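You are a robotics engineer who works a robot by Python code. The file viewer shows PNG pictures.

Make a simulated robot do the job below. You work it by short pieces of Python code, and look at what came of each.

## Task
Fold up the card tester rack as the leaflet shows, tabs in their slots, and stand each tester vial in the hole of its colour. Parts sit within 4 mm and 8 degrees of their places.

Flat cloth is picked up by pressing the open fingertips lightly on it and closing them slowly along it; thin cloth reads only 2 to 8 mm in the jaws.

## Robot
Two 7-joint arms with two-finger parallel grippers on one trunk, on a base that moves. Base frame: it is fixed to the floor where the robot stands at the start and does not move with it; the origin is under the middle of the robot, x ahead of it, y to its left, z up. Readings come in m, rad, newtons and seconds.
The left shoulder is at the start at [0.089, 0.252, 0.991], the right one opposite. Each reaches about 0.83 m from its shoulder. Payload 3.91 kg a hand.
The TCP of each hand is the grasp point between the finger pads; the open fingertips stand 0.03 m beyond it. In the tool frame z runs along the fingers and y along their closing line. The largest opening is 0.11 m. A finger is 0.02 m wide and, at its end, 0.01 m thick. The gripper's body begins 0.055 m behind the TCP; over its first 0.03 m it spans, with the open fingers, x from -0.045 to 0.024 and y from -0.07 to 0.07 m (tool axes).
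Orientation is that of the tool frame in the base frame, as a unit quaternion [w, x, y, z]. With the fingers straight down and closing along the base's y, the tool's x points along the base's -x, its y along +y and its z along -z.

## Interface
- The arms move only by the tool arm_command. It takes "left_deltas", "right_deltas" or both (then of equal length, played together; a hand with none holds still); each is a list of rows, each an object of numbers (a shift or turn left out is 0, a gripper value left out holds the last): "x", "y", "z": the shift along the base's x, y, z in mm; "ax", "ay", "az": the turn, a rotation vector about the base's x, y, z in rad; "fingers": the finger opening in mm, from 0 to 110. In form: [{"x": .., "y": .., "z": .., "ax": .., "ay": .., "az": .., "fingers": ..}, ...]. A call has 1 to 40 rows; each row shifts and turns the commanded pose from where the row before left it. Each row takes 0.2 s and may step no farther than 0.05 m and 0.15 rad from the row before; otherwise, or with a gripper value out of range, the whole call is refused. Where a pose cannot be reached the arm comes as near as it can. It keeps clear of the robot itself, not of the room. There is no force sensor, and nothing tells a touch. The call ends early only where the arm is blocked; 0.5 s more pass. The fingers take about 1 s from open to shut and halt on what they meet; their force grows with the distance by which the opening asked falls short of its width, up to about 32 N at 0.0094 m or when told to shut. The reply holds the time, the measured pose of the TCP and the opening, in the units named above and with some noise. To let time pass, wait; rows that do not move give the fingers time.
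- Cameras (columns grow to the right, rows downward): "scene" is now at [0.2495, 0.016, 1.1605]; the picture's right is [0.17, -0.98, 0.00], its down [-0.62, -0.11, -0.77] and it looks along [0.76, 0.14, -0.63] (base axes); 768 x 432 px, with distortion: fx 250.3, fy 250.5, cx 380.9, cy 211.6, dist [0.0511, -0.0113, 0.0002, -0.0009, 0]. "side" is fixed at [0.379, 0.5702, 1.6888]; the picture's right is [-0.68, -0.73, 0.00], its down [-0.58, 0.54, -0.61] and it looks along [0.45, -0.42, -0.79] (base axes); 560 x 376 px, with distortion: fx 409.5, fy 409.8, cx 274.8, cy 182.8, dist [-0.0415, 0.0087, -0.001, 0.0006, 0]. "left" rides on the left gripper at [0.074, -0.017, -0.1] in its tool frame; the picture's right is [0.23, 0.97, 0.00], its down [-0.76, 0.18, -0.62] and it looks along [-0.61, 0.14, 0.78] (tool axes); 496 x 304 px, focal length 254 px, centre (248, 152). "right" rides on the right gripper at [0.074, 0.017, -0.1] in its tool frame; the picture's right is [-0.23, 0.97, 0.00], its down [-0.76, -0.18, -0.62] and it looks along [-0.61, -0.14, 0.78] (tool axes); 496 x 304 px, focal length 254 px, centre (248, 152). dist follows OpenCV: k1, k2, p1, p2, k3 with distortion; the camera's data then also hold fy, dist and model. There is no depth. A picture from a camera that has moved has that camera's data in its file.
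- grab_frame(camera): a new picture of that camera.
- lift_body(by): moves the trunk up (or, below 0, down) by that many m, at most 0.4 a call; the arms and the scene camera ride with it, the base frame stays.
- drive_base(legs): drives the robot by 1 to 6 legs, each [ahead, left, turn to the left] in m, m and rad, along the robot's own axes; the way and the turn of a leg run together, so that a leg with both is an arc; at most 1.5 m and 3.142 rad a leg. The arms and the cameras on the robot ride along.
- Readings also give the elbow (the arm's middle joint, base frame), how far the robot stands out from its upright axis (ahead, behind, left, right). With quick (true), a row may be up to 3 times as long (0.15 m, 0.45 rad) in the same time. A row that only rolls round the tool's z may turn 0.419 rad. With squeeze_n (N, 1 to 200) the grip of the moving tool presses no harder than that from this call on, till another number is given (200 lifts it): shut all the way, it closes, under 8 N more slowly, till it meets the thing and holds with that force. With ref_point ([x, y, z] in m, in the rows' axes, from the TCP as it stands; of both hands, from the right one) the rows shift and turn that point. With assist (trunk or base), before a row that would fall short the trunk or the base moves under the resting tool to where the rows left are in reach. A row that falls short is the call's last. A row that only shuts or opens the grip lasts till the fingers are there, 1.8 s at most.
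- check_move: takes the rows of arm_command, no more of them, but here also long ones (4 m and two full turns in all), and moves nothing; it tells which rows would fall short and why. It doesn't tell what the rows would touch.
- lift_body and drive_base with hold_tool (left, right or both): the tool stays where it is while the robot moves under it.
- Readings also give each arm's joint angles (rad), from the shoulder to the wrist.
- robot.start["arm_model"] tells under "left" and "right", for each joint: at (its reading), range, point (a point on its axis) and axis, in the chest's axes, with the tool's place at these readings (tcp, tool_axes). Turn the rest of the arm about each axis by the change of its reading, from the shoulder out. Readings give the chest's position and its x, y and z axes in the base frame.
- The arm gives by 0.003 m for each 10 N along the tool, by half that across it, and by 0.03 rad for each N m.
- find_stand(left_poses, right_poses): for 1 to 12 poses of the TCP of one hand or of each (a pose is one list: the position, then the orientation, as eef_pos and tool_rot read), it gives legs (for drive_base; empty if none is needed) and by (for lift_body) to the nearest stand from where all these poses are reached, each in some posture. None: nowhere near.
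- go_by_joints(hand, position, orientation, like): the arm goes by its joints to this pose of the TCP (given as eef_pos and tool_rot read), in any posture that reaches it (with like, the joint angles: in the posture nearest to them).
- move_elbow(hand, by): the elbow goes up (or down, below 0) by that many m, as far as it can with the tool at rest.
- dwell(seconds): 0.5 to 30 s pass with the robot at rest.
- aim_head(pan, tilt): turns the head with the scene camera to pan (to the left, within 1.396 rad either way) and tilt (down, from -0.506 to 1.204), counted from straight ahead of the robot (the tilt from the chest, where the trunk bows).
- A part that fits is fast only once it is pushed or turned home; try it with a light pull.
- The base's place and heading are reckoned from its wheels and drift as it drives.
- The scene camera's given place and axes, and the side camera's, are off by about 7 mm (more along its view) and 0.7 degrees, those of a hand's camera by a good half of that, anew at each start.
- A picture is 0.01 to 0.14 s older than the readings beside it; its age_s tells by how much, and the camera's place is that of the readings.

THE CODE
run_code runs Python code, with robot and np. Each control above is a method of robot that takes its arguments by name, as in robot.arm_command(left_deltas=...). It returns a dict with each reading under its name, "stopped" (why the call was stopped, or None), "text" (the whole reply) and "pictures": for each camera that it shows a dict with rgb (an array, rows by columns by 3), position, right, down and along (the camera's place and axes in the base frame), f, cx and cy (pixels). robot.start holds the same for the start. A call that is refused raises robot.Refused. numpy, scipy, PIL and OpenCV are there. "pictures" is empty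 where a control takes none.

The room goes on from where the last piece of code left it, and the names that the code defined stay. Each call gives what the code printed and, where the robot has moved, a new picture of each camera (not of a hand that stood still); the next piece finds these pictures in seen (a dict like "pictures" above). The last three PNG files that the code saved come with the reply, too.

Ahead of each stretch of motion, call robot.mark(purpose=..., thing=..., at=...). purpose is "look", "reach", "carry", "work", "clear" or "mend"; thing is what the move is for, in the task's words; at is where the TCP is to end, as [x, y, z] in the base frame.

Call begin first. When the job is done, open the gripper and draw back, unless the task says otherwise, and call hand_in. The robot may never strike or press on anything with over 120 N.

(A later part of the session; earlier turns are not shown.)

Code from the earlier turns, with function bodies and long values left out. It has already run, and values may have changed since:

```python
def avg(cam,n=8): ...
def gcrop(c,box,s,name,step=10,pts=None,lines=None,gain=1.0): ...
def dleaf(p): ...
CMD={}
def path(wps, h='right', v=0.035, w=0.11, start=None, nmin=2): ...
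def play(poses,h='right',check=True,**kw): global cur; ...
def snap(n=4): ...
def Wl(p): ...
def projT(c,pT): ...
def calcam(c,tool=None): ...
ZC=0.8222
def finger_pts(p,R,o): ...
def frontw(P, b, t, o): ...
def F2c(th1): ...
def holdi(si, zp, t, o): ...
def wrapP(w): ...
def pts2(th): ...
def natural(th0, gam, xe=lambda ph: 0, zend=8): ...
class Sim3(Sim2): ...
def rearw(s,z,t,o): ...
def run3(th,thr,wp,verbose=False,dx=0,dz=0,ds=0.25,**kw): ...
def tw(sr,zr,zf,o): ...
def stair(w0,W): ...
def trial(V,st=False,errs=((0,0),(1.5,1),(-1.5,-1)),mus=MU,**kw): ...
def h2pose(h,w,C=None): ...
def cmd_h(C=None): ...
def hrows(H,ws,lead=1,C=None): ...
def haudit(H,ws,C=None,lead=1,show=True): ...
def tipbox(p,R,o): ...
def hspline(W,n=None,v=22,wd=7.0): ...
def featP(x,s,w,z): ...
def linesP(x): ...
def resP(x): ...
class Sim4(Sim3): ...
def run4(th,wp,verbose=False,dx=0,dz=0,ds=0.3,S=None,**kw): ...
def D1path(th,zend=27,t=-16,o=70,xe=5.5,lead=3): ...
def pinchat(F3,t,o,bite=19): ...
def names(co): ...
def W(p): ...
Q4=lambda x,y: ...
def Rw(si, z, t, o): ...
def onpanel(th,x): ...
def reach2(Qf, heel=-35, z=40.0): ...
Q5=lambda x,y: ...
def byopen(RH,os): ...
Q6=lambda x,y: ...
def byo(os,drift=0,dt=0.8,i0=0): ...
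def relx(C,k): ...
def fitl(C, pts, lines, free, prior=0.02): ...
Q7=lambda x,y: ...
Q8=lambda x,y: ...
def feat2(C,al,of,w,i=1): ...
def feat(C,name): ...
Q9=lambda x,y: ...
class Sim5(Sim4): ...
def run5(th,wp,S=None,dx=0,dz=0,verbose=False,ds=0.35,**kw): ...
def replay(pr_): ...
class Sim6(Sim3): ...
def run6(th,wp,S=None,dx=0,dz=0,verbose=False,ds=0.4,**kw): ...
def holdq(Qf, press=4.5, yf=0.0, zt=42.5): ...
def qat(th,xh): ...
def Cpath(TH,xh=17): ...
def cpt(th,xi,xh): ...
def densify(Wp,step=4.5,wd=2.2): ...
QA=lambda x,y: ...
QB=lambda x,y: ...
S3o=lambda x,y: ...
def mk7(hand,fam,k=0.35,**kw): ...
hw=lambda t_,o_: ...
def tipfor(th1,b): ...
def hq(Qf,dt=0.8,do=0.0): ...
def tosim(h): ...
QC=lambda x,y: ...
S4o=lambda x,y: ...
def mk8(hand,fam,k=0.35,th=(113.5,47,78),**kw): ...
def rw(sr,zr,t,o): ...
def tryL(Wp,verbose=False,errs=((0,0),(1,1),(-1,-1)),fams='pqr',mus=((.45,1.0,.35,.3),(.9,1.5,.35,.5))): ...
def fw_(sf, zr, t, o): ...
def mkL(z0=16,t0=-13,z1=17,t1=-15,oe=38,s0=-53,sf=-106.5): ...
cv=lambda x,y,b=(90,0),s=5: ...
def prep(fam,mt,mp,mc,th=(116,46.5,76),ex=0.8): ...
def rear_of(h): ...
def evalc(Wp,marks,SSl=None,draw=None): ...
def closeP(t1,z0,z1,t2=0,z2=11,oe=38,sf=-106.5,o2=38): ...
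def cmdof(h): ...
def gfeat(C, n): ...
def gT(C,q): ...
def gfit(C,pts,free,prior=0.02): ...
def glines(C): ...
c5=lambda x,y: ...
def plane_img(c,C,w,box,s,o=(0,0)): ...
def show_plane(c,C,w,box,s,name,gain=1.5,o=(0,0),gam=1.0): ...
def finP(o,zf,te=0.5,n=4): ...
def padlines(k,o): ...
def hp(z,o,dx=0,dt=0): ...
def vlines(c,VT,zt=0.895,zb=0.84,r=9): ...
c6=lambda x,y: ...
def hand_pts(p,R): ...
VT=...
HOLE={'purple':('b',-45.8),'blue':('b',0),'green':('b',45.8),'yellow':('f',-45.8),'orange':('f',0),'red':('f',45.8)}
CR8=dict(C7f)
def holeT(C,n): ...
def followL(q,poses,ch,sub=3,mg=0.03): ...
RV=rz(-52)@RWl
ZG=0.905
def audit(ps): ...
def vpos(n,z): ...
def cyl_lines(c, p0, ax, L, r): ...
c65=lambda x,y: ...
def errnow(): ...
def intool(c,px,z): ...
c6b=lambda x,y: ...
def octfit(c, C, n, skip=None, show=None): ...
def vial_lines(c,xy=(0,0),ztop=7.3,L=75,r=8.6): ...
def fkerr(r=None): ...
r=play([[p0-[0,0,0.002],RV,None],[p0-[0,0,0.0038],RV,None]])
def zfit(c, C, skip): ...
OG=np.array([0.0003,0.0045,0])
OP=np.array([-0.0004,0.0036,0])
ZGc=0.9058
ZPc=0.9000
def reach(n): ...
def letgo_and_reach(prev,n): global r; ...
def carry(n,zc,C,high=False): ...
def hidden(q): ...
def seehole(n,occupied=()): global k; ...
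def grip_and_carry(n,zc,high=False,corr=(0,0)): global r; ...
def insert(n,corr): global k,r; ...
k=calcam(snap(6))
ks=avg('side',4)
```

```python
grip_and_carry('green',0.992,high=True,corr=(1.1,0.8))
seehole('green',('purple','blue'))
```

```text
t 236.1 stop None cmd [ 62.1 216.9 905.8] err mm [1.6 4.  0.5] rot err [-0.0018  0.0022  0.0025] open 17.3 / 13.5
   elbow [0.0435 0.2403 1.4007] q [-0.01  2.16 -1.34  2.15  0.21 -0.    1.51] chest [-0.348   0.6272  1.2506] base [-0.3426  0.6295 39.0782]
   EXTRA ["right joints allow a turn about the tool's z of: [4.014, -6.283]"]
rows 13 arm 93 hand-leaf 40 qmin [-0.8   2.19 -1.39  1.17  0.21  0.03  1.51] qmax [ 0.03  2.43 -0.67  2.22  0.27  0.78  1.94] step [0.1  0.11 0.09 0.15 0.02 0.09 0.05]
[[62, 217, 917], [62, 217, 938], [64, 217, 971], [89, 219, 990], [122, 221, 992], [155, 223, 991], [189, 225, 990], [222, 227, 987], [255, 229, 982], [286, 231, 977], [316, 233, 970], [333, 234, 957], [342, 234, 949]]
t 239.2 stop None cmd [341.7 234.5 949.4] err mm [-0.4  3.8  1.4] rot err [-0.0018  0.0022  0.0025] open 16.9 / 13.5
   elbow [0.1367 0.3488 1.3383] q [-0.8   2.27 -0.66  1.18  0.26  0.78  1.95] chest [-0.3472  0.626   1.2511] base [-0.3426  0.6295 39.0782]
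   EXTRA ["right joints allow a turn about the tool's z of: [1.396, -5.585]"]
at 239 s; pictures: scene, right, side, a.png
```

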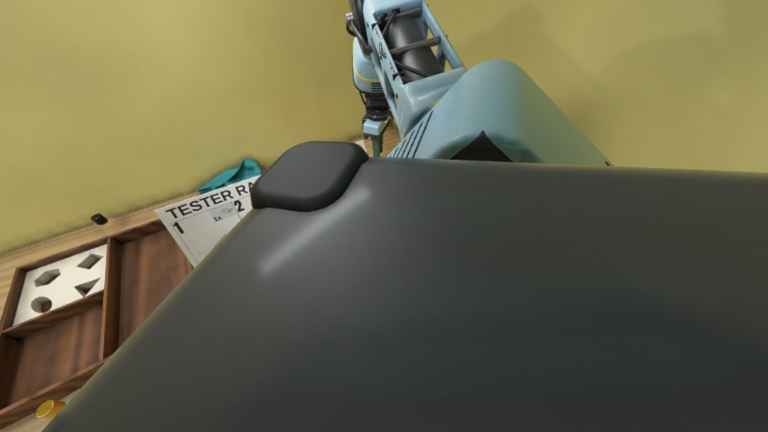

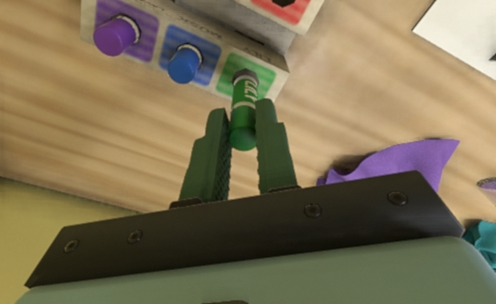

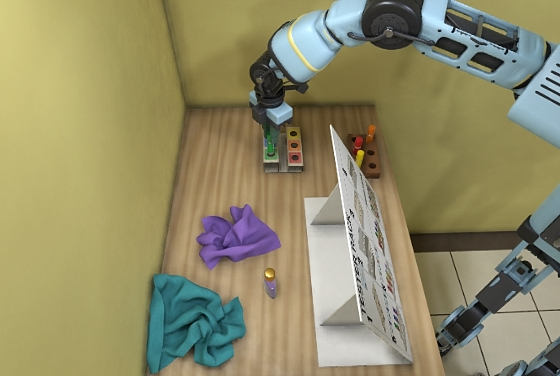

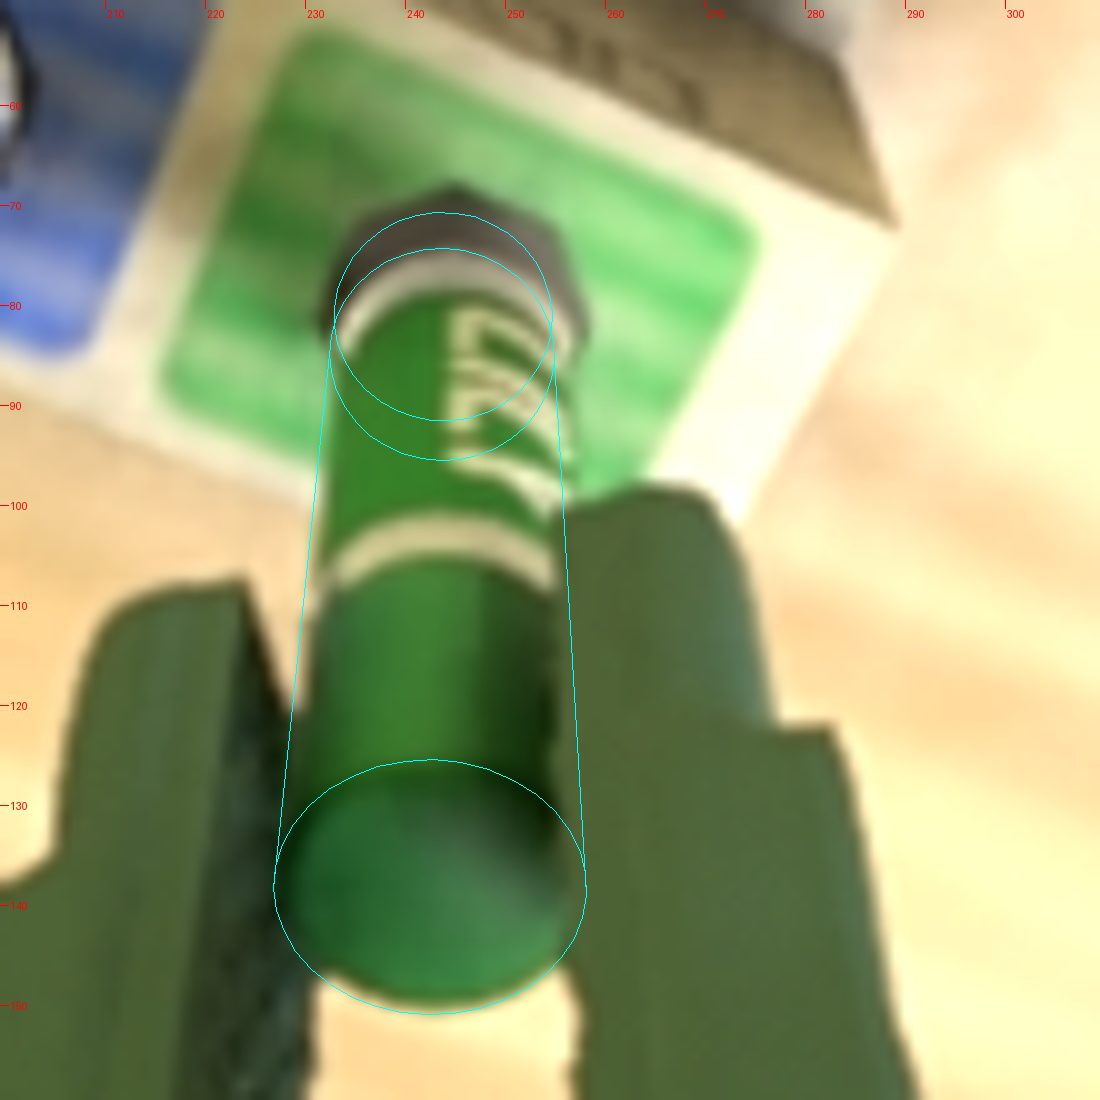

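```python
insert('green',(0.3,0.3))
```

```text
t 240.6 stop None cmd [341.3 234.5 900. ] err mm [1.1 4.4 2. ] rot err [-0.0038  0.0024 -0.0003] open 16.9 / 13.5
   elbow [0.1424 0.3486 1.3032] q [-0.97  2.22 -0.53  1.11  0.27  0.73  1.95] chest [-0.3476  0.6261  1.2511] base [-0.3427  0.6296 39.0782]
   EXTRA ["right joints allow a turn about the tool's z of: [1.222, -5.585]"]
fk [0.5 3.1 1.4]
at 241 s; pictures: scene, right, side, a.png
```

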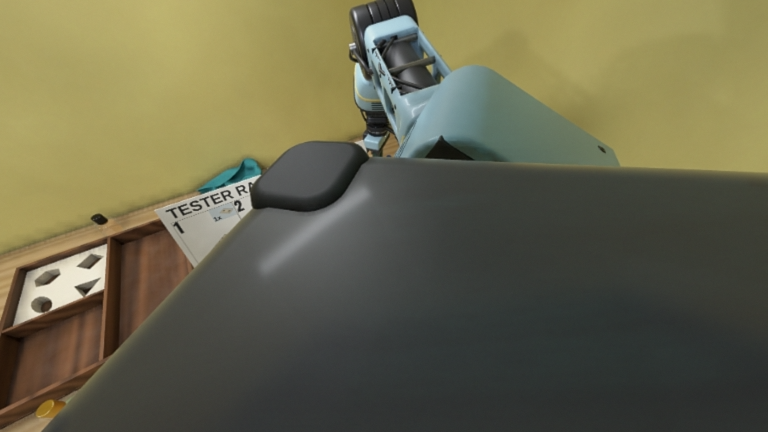

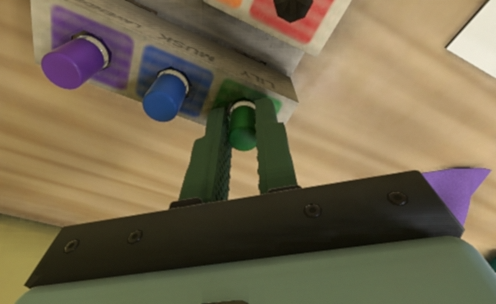

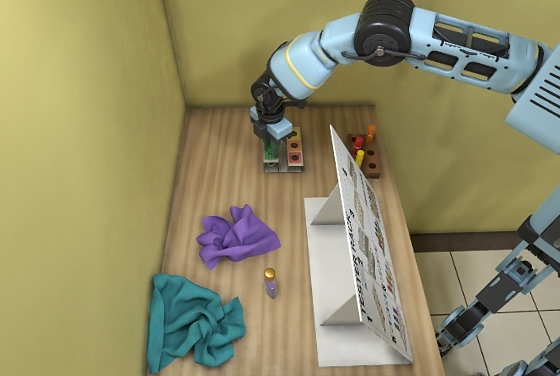

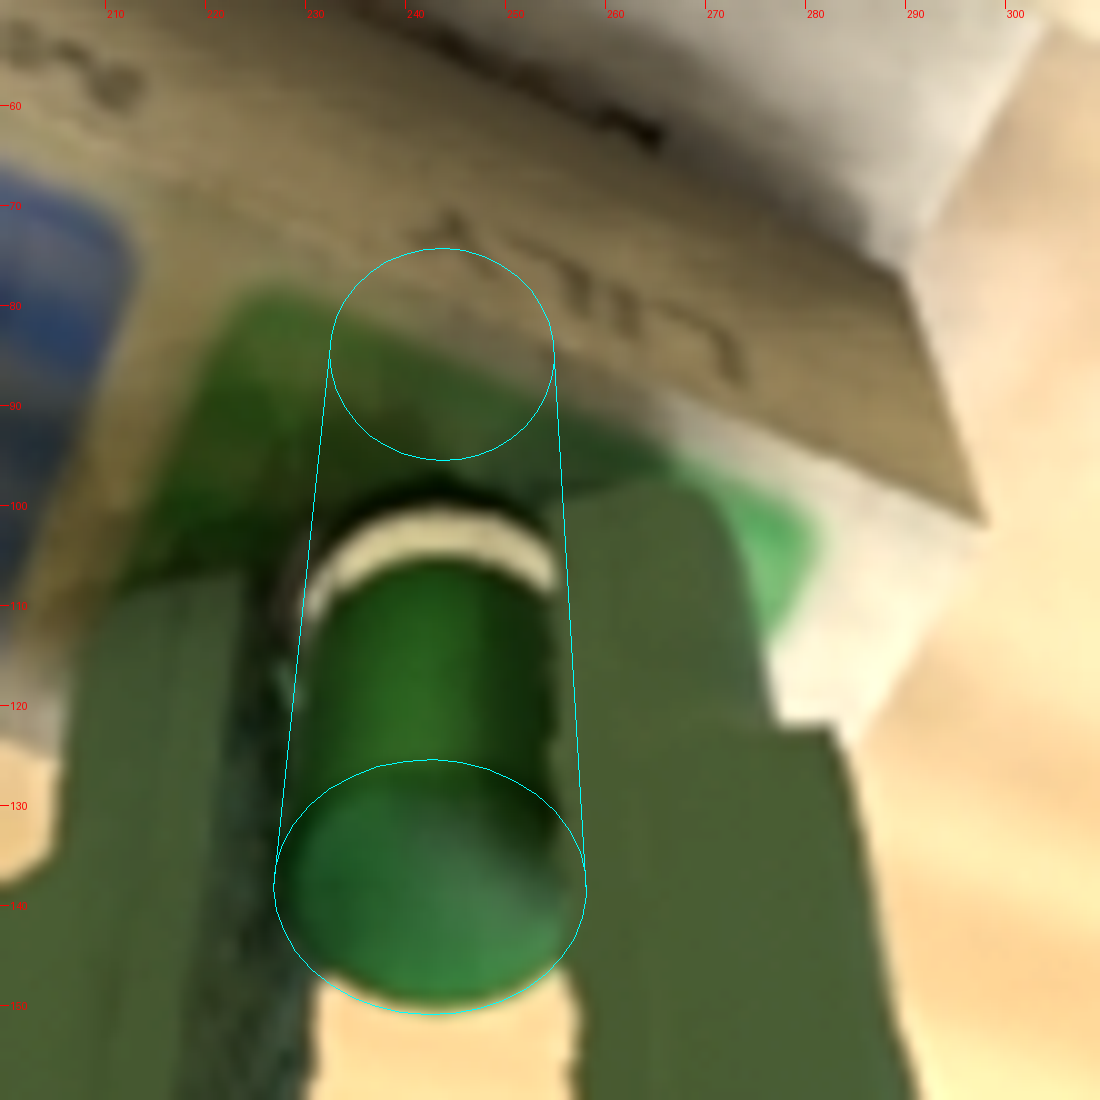

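```python
def dense(ps,p0=None,n=4):
    P=np.array([CMD['right'][0] if p0 is None else p0]+[x[0] for x in ps]); t=np.linspace(0,len(P)-1,n*(len(P)-1)+1); return np.stack([np.interp(t,np.arange(len(P)),P[:,i]) for i in range(3)],1)
def vialclear(ps,others,o,p0=None,held=False):
    best=1e9
    for p in dense(ps,p0):
        p=p+[0,0.004,0]; A_,B_=finger_pts(p,RV,o); F=np.vstack([A_,B_])
        if held: th=np.radians(np.arange(0,360,30)); F=np.vstack([F]+[p*1000+np.stack([8.6*np.cos(th),8.6*np.sin(th),0*th-z],1) for z in (40,55,68,78)])
        for u,v,zt in others: best=min(best,np.hypot(np.maximum(np.hypot(F[:,0]-u,F[:,1]-v)-8.6,0),np.maximum(F[:,2]-zt,0)).min())
    return round(best,1)
def leafclear(ps,p0=None): return round(min(dleaf(hand_pts(p+[0,0.004,0],RV)).min() for p in dense(ps,p0))*1000,1)
inrack=lambda *ns:[(*(holeT(CR8,n)[:2]*1000),892.6) for n in ns]; instand=lambda *ns:[(*VT[n],897.6) for n in ns]
p0=CMD['right'][0]; pe=vpos('yellow',ZGc)-OG
psY=path([(np.r_[p0[:2],0.922],RV),(np.r_[p0[:2]+[-0.016,-0.002],0.943],RV),(np.array([0.27,0.222,0.950]),RV),(np.array([0.185,0.220,0.950]),RV),(np.array([0.135,0.236,0.947]),RV),(np.array([0.111,0.256,0.940]),RV),(np.r_[pe[:2],0.928],RV),(pe,RV)],v=0.036)
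audit(psY); print(np.round([x[0]*1000 for x in psY],0).astype(int).tolist())
print('leaf',leafclear(psY),'others',vialclear(psY,inrack('purple','blue')+instand('red','orange'),36),'green',vialclear(psY,inrack('green'),36),'yellow',vialclear(psY,instand('yellow'),36))
```

```text
rows 12 arm 69 hand-leaf 37 qmin [-0.93  2.22 -1.11  1.12  0.25  0.02  1.64] qmax [-0.21  2.32 -0.56  2.15  0.26  0.75  1.94] step [0.14 0.06 0.1  0.15 0.01 0.1  0.05]
[[341, 235, 911], [338, 234, 931], [314, 230, 946], [282, 223, 950], [251, 221, 950], [219, 220, 950], [188, 220, 950], [158, 226, 949], [130, 239, 946], [108, 259, 936], [106, 262, 917], [106, 262, 906]]
leaf 34.8 others 10.0 green 8.3 yellow 7.2
at 241 s; pictures: none, as the robot has not moved
```

```python
def letgo_and_go(prev,n,ps):
    global r,k,ks
    robot.mark(purpose='clear',thing=prev+' tester vial',at=Wl(CMD['right'][0]))
    r=play([[CMD['right'][0],RV,36.0]])
    robot.mark(purpose='reach',thing=n+' tester vial',at=Wl(vpos(n,ZG)))
    r=play(ps)
    k=calcam(snap(6)); ks=avg('side',4)
    gcrop(k,(200,70,300,170),10,'a.png',gain=1.3,lines=vial_lines(k,L=50))
    gcrop(ks,(250,105,395,185),9,'b.png',gain=1.1)
letgo_and_go('green','yellow',psY)
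```

```text
t 241.2 stop None cmd [341.3 234.5 900. ] err mm [-0.3  4.1  0. ] rot err [-0.0038  0.0024 -0.0003] open 35.7 / 36.0
   elbow [0.1424 0.3486 1.3032] q [-0.97  2.22 -0.52  1.11  0.27  0.73  1.95] chest [-0.3468  0.626   1.251 ] base [-0.3426  0.6295 39.0782]
   EXTRA ["right joints allow a turn about the tool's z of: [1.222, -5.585]"]
t 244.1 stop None cmd [106.  262.4 905.8] err mm [-1.3  3.6  0.3] rot err [-0.0038  0.0024 -0.0003] open 35.7 / 36.0
   elbow [0.0775 0.2854 1.4031] q [-0.28  2.22 -1.02  2.13  0.27  0.01  1.64] chest [-0.3472  0.6261  1.251 ] base [-0.3427  0.6296 39.0782]
   EXTRA ["right joints allow a turn about the tool's z of: [2.443, -6.283]"]
at 244 s; pictures: scene, right, side, a.png, b.png
```

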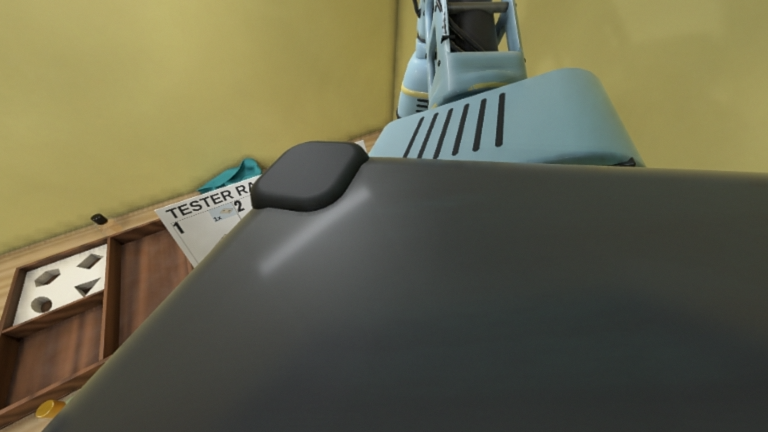

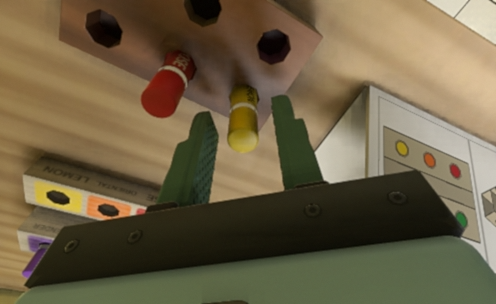

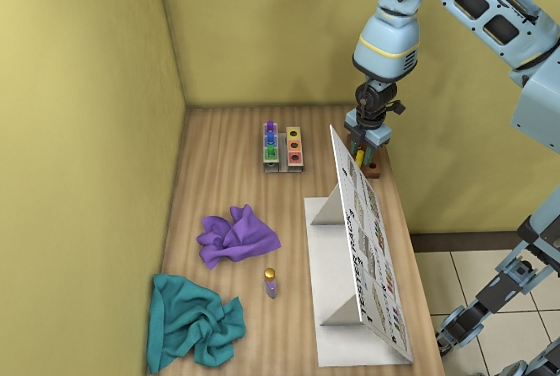

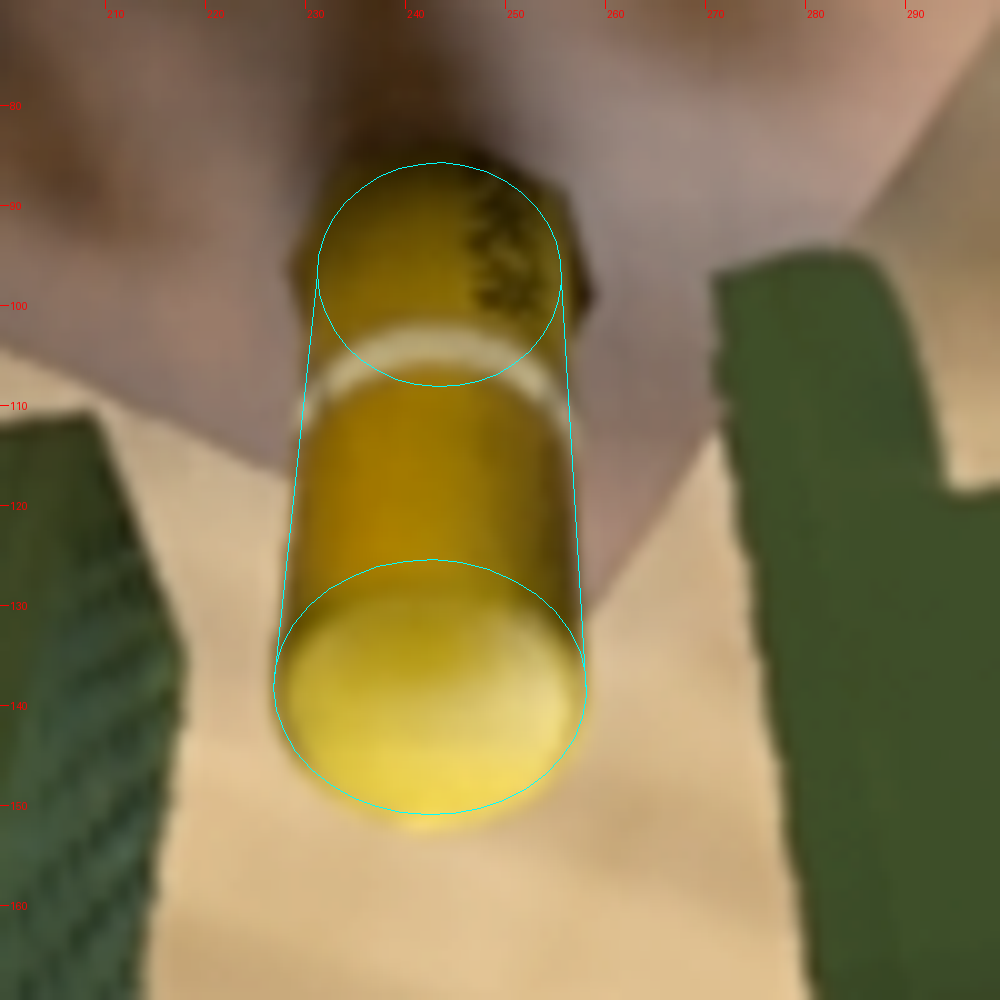

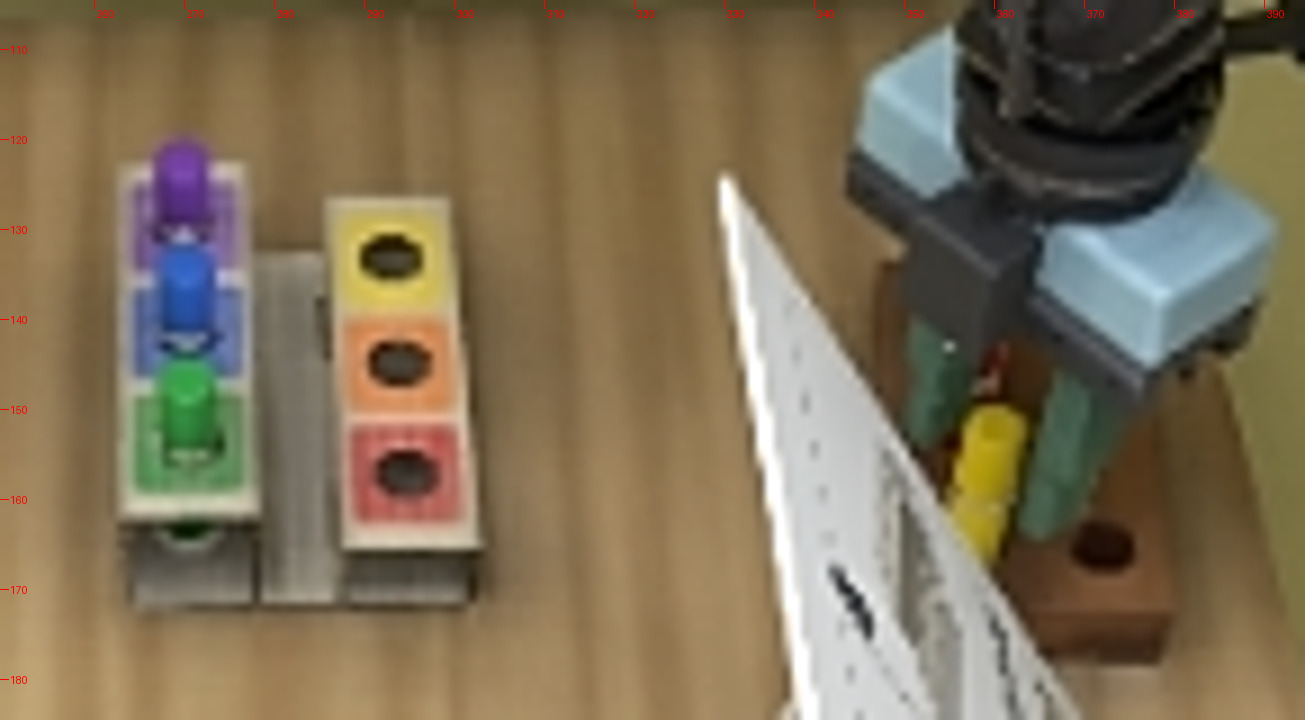

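```python
ps=carry('yellow',0.952,CR8); lc=leafclear(ps); vc=vialclear(ps,inrack('purple','blue','green')+instand('red','orange'),17.2,held=True); print('leaf',lc,'vials',vc)
assert lc>25 and vc>8
grip_and_carry('yellow',0.952,corr=(-1.0,-0.1))
seehole('yellow',('purple','blue','green'))
```

```text
leaf 34.8 vials 15.7
t 244.8 stop None cmd [106.8 262.9 905.8] err mm [0.4 2.5 0. ] rot err [-0.0038  0.0024 -0.0003] open 17.2 / 13.5
   elbow [0.077  0.2882 1.4023] q [-0.29  2.22 -1.01  2.13  0.27  0.02  1.65] chest [-0.3471  0.626   1.251 ] base [-0.3426  0.6295 39.0782]
   EXTRA ["right joints allow a turn about the tool's z of: [2.443, -6.283]"]
rows 9 arm 88 hand-leaf 42 qmin [-0.58  2.09 -1.09  1.25  0.2   0.05  1.64] qmax [-0.21  2.33 -0.87  2.15  0.27  0.7   1.77] step [0.07 0.06 0.06 0.16 0.02 0.13 0.02]
[[107, 263, 920], [110, 261, 938], [139, 240, 949], [167, 220, 952], [197, 199, 952], [226, 179, 952], [253, 160, 952], [269, 148, 941], [277, 143, 933]]
t 247.1 stop None cmd [276.9 142.6 933.3] err mm [-0.9  3.3  0.9] rot err [-0.0038  0.0024 -0.0003] open 17.2 / 13.5
   elbow [0.1087 0.2875 1.3397] q [-0.6   2.1  -0.87  1.26  0.23  0.7   1.76] chest [-0.3472  0.626   1.251 ] base [-0.3426  0.6295 39.0782]
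   EXTRA ["right joints allow a turn about the tool's z of: [1.571, -5.411]"]
orange [-1.61 -0.49] (np.float64(9.91), 27, 0.15) -> target in tool [ 0.59  0.66 84.8 ]
red [-1.56 -0.38] (np.float64(10.04), 32, 0.1) -> target in tool [ 0.48  0.72 84.8 ]
at 247 s; pictures: scene, right, side, a.png
```

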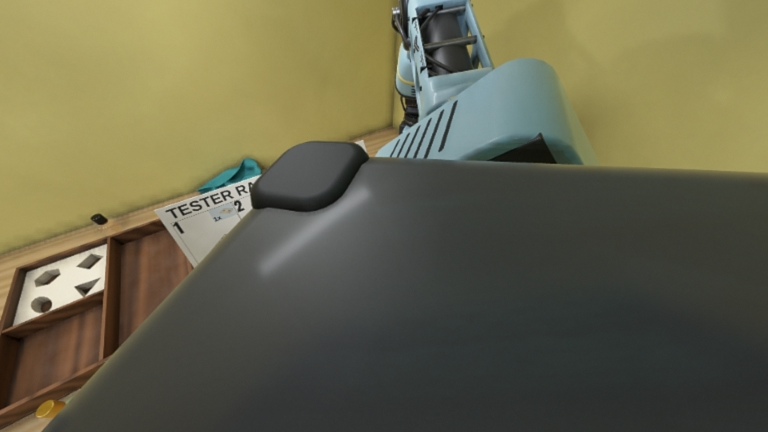

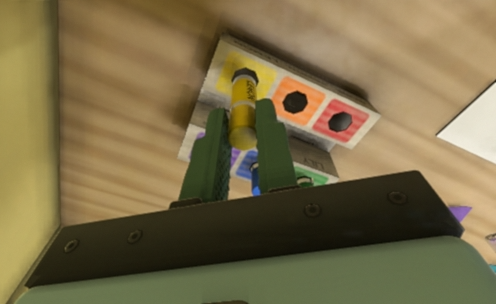

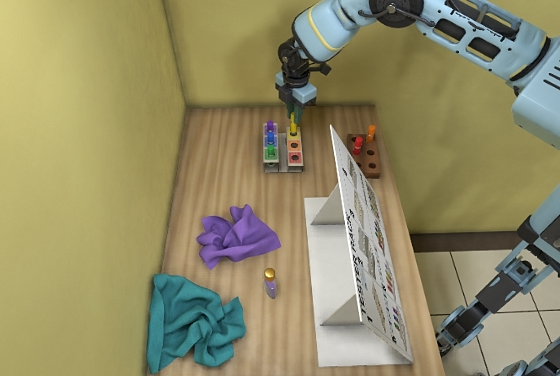

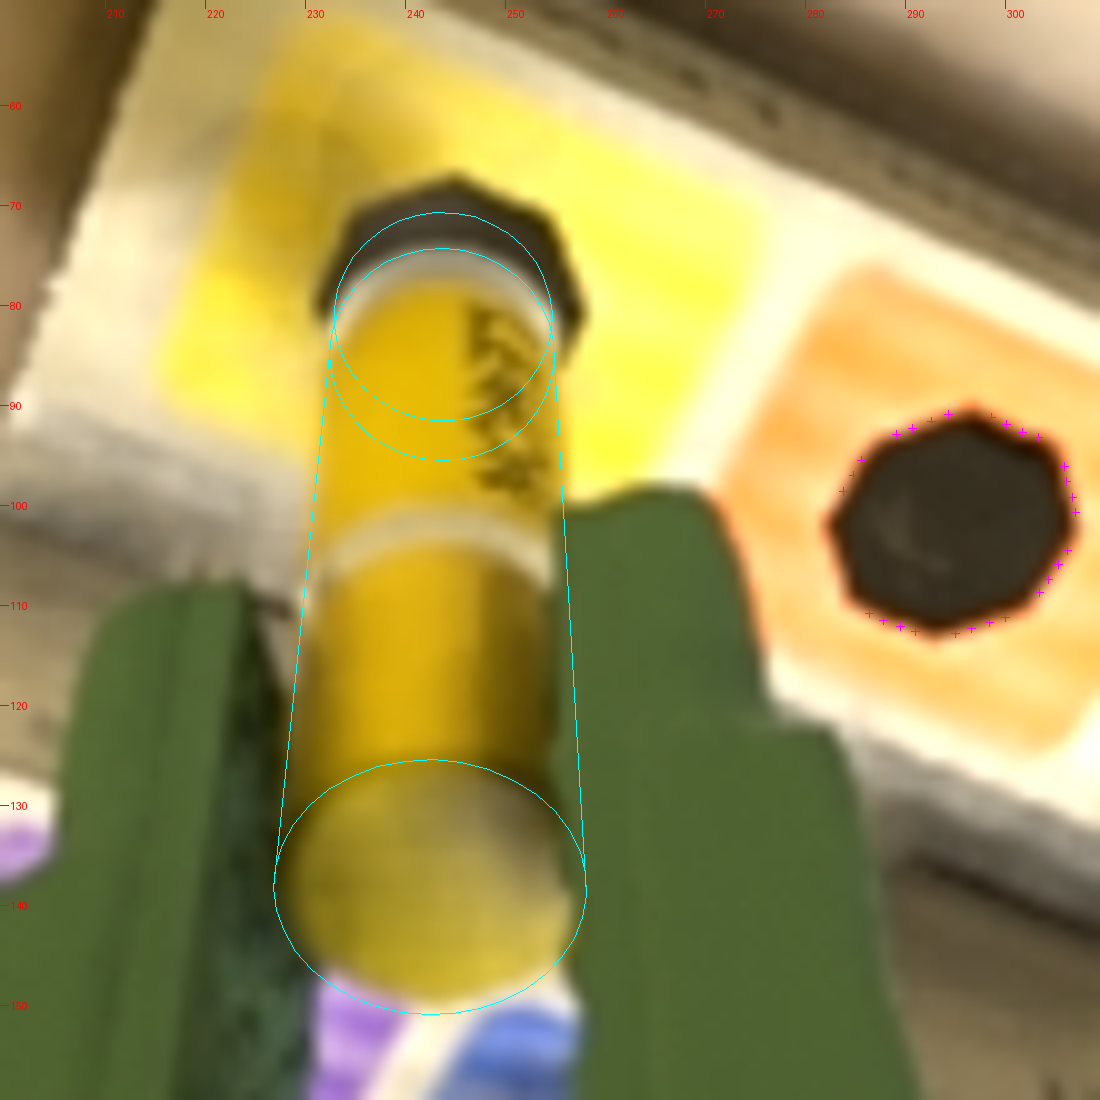

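```python
insert('yellow',(0.2,0.5))
```

```text
t 248.3 stop None cmd [276.5 142.8 900. ] err mm [-2.2  4.   2. ] rot err [-0.0058  0.0026 -0.0003] open 17.2 / 13.5
   elbow [0.1123 0.2838 1.3128] q [-0.71  2.05 -0.76  1.21  0.2   0.66  1.77] chest [-0.3476  0.6263  1.2511] base [-0.3427  0.6296 39.0782]
   EXTRA ["right joints allow a turn about the tool's z of: [1.571, -5.411]"]
fk [0.3 3.9 1.4]
at 248 s; pictures: scene, right, side, a.png
```

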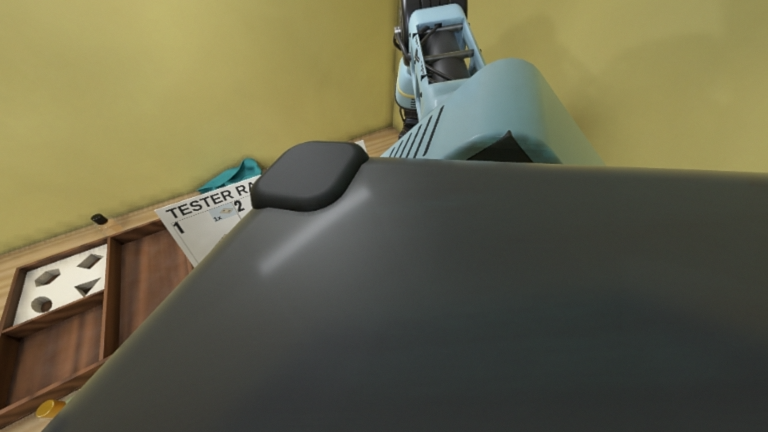

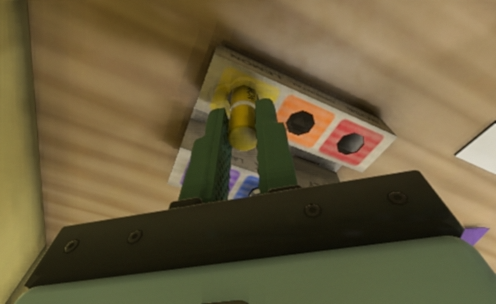

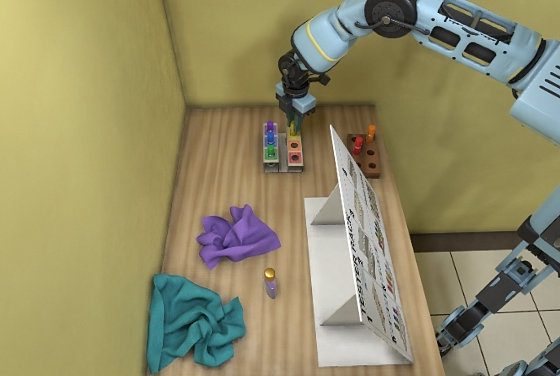

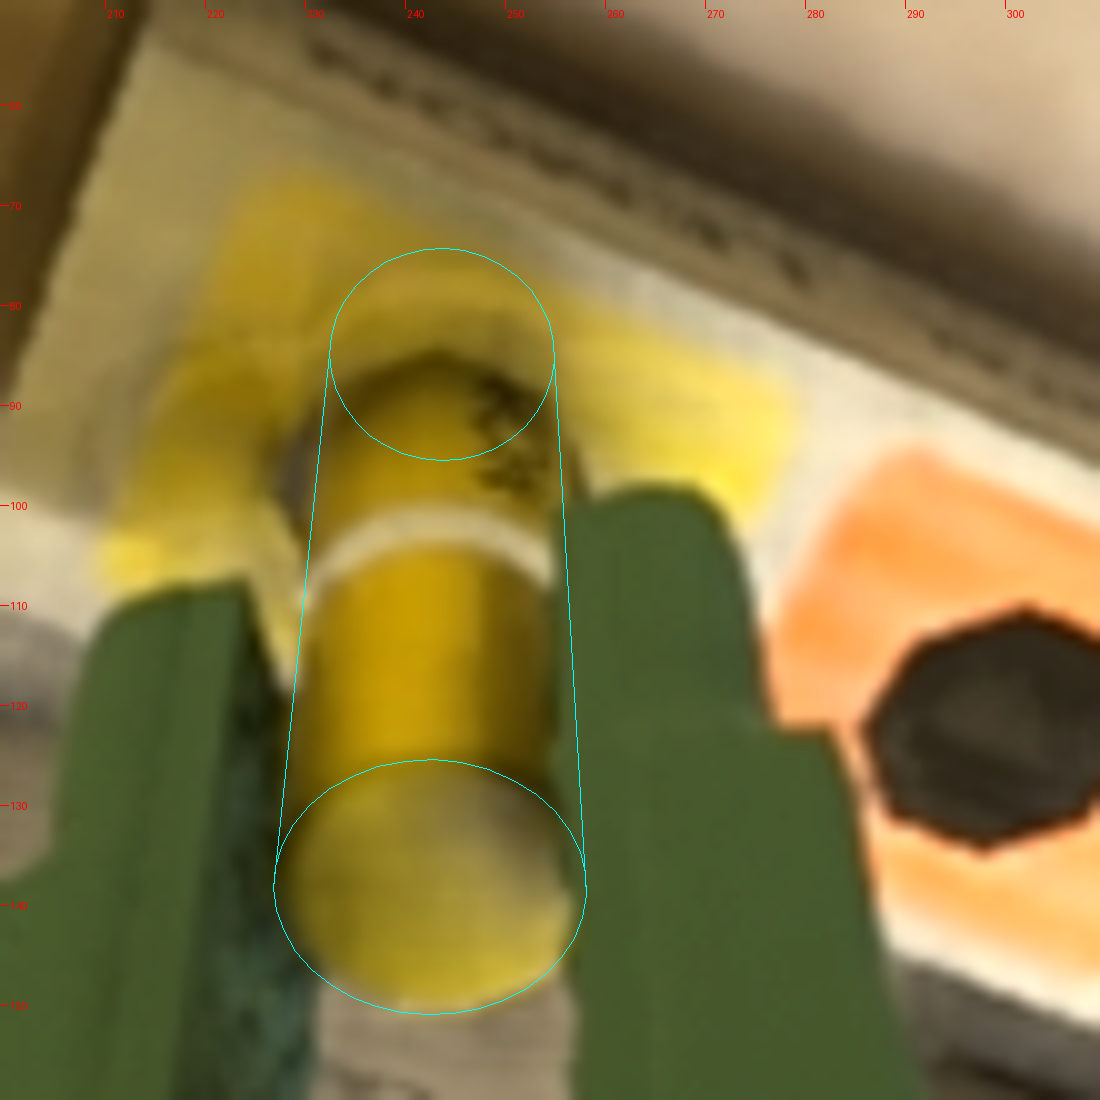

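```python
OG=np.array([0.001,0.0045,0])
ps=reach('orange'); audit(ps)
lc=leafclear(ps); vc=vialclear(ps,inrack('purple','blue','green','yellow')+instand('red','orange'),36); print('leaf',lc,'vials',vc)
assert lc>25 and vc>5
letgo_and_go('yellow','orange',ps)
```

```text
rows 11 arm 93 hand-leaf 112 qmin [-0.67  2.05 -1.51  1.21  0.21  0.11  1.33] qmax [ 0.1   2.26 -0.8   2.06  0.31  0.7   1.76] step [0.13 0.06 0.13 0.15 0.03 0.09 0.06]
leaf 107.7 vials 8.2
t 248.9 stop None cmd [276.5 142.8 900. ] err mm [-0.7  4.5  0.5] rot err [-0.0058  0.0026 -0.0003] open 35.9 / 36.0
   elbow [0.1123 0.2838 1.3128] q [-0.71  2.05 -0.76  1.21  0.2   0.66  1.77] chest [-0.3469  0.6259  1.251 ] base [-0.3426  0.6295 39.0782]
   EXTRA ["right joints allow a turn about the tool's z of: [1.571, -5.411]"]
t 251.6 stop None cmd [ 59.5 169.3 905.8] err mm [-0.9  2.3  0.3] rot err [-0.006   0.0006 -0.0003] open 35.9 / 36.0
   elbow [0.0288 0.2242 1.399 ] q [ 0.09  2.13 -1.5   2.04  0.3   0.1   1.33] chest [-0.3472  0.626   1.251 ] base [-0.3427  0.6296 39.0782]
   EXTRA ["right joints allow a turn about the tool's z of: [2.618, -5.76]"]
at 252 s; pictures: scene, right, side, a.png, b.png
```

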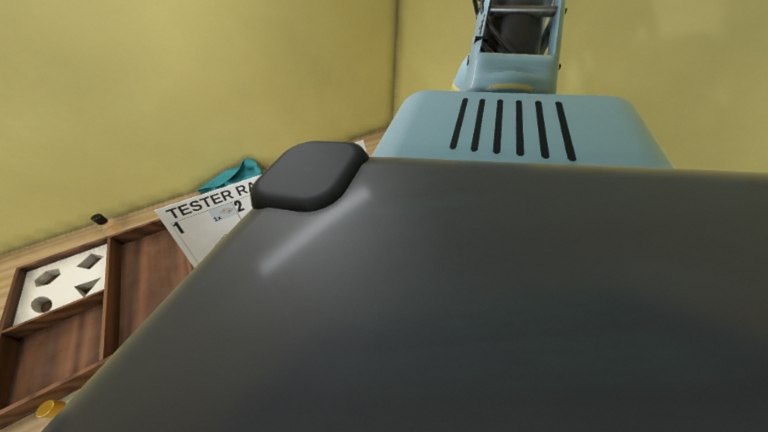

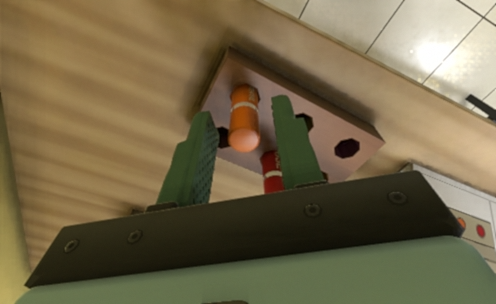

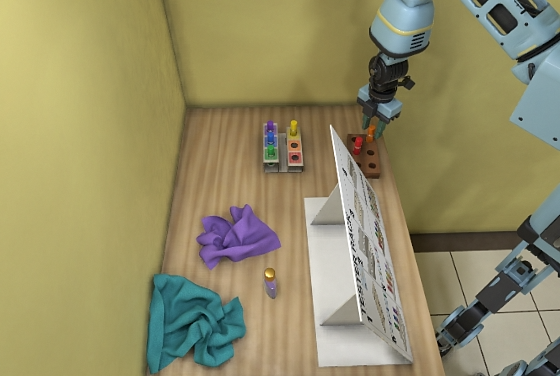

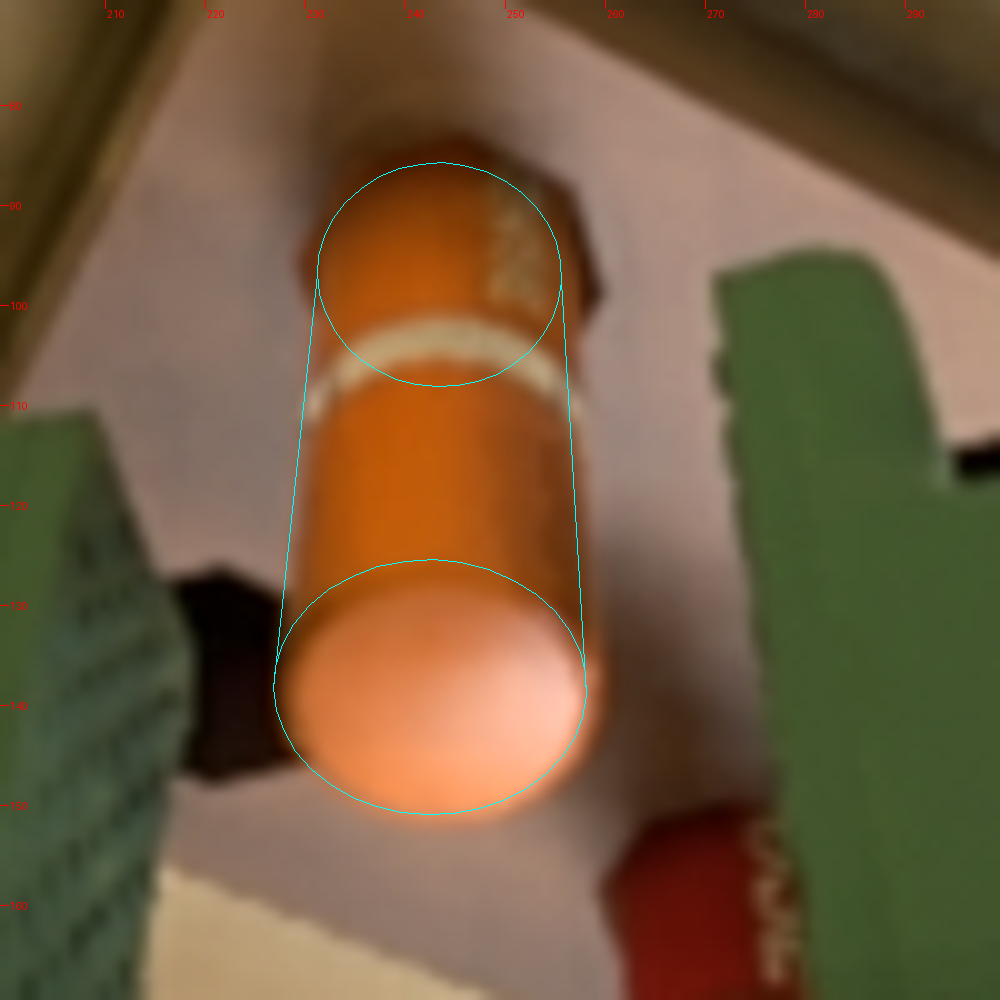

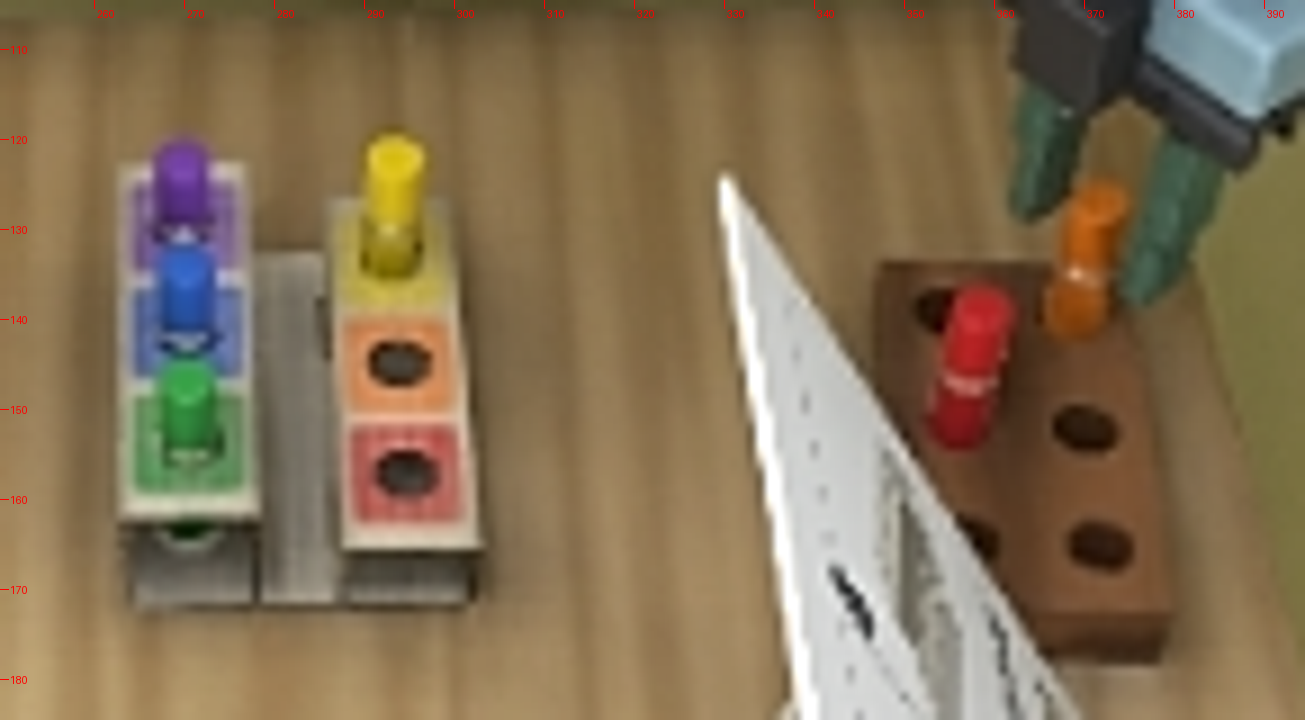

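```python
OP=np.array([0.0,0.0034,0])
ps=carry('orange',0.952,CR8); lc=leafclear(ps); vc=vialclear(ps,inrack('purple','blue','green','yellow')+instand('red'),17.2,held=True); print('leaf',lc,'vials',vc)
assert lc>25 and vc>8
grip_and_carry('orange',0.952,corr=(-0.6,0.5))
seehole('orange',('purple','blue','green','yellow'))
```

```text
leaf 77.3 vials 20.2
t 253.0 stop None cmd [ 59.7 170.1 905.8] err mm [0.  4.2 0.6] rot err [-0.0058  0.0026 -0.0003] open 17.2 / 13.5
   elbow [0.0288 0.2242 1.399 ] q [ 0.09  2.13 -1.49  2.04  0.3   0.09  1.34] chest [-0.347  0.626  1.251] base [-0.3426  0.6295 39.0782]
   EXTRA ["right joints allow a turn about the tool's z of: [2.618, -5.76]"]
rows 10 arm 103 hand-leaf 81 qmin [-0.63  2.17 -1.51  1.39  0.29  0.12  1.33] qmax [ 0.1   2.26 -0.84  2.07  0.32  0.63  1.77] step [0.11 0.05 0.11 0.11 0.01 0.08 0.07]
[[60, 170, 918], [61, 170, 936], [92, 173, 948], [124, 176, 952], [156, 178, 952], [188, 181, 952], [220, 184, 952], [250, 186, 952], [268, 188, 941], [276, 189, 933]]
t 255.4 stop None cmd [276.3 188.6 933.3] err mm [ 1.4  3.1 -0.6] rot err [-0.006   0.0006 -0.0003] open 17.2 / 13.5
   elbow [0.1164 0.3194 1.3558] q [-0.62  2.21 -0.84  1.4   0.28  0.62  1.78] chest [-0.347   0.627   1.2499] base [-0.3426  0.6295 39.0782]
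   EXTRA ["right joints allow a turn about the tool's z of: [1.745, -5.585]"]
red [0.46 0.42] (np.float64(9.99), 31, 0.12) -> target in tool [-0.04  1.55 84.79]
at 255 s; pictures: scene, right, side, a.png
```

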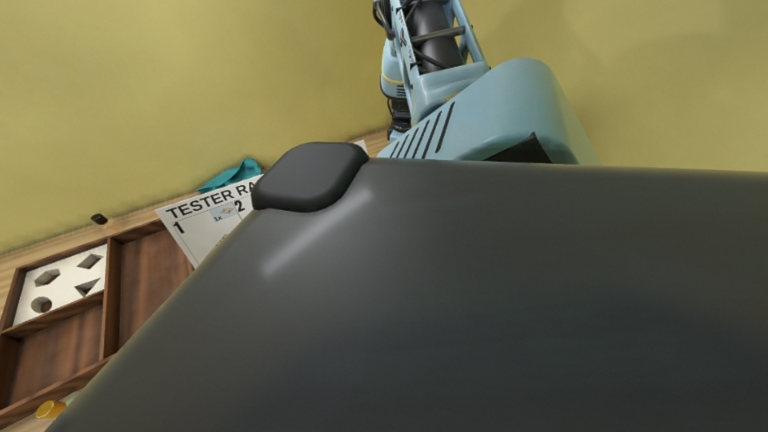

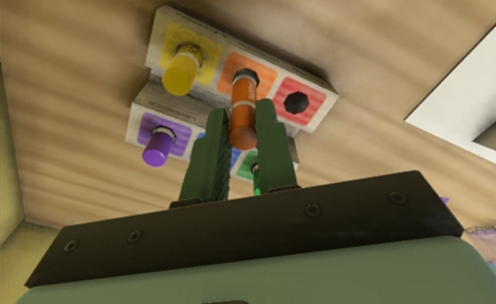

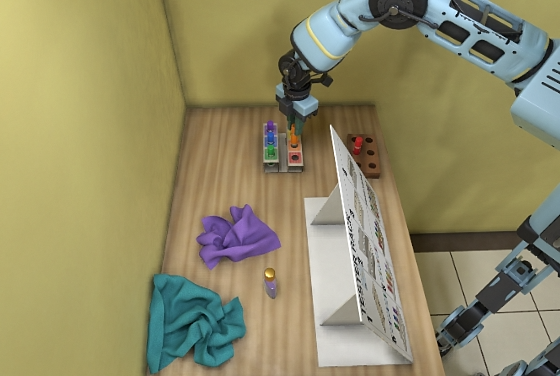

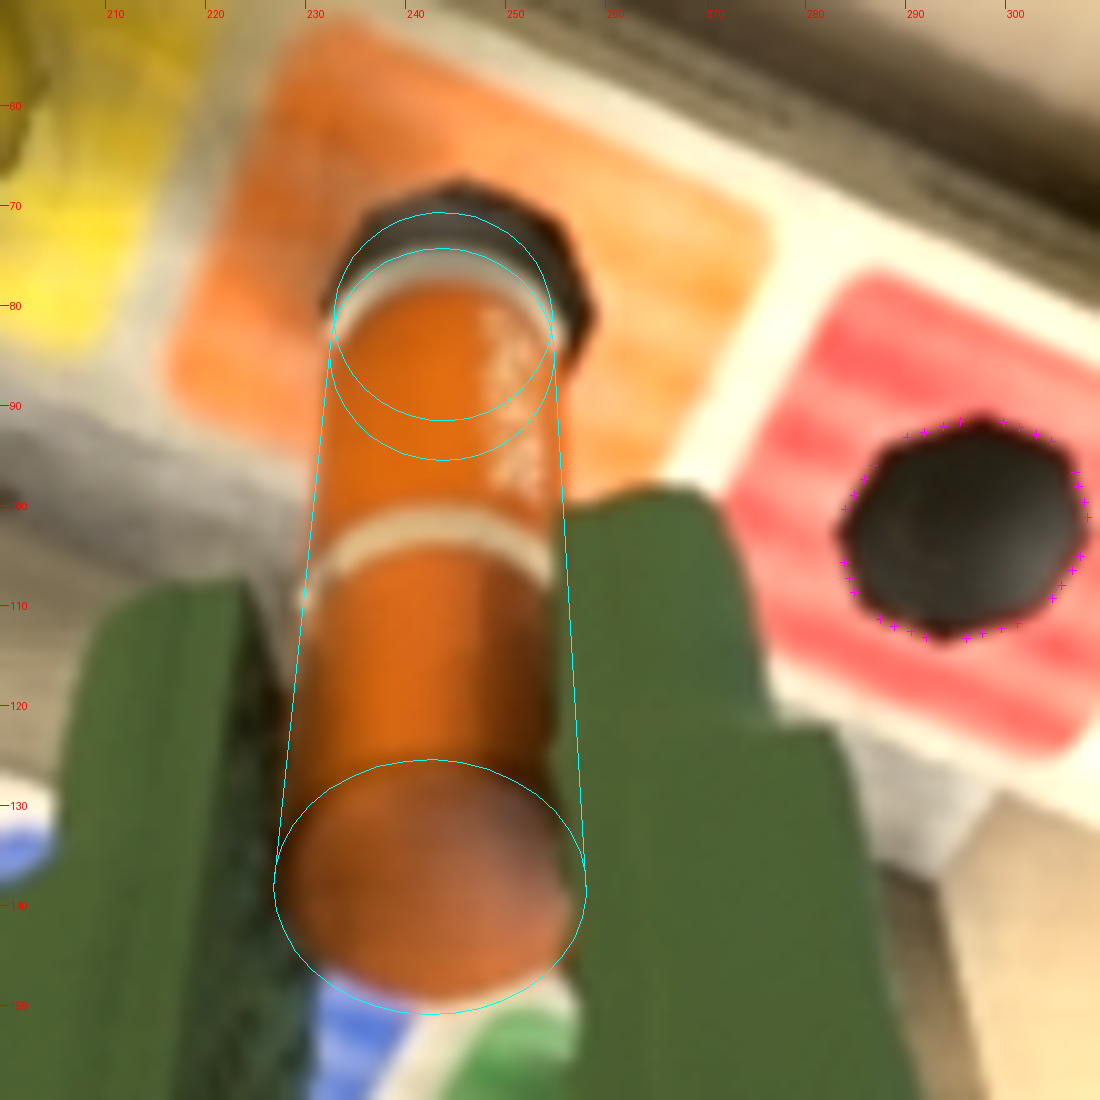

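```python
insert('orange',(-0.2,1.1))
```

```text
t 256.6 stop None cmd [275.8 189.5 900. ] err mm [-0.1  3.4  1.9] rot err [-0.0058  0.0026 -0.0003] open 17.2 / 13.5
   elbow [0.1242 0.312  1.3315] q [-0.72  2.15 -0.74  1.35  0.27  0.58  1.79] chest [-0.3471  0.6278  1.2506] base [-0.3427  0.6296 39.0782]
   EXTRA ["right joints allow a turn about the tool's z of: [1.571, -5.585]"]
fk [0.3 4.  1.8]
at 257 s; pictures: scene, right, side, a.png
```

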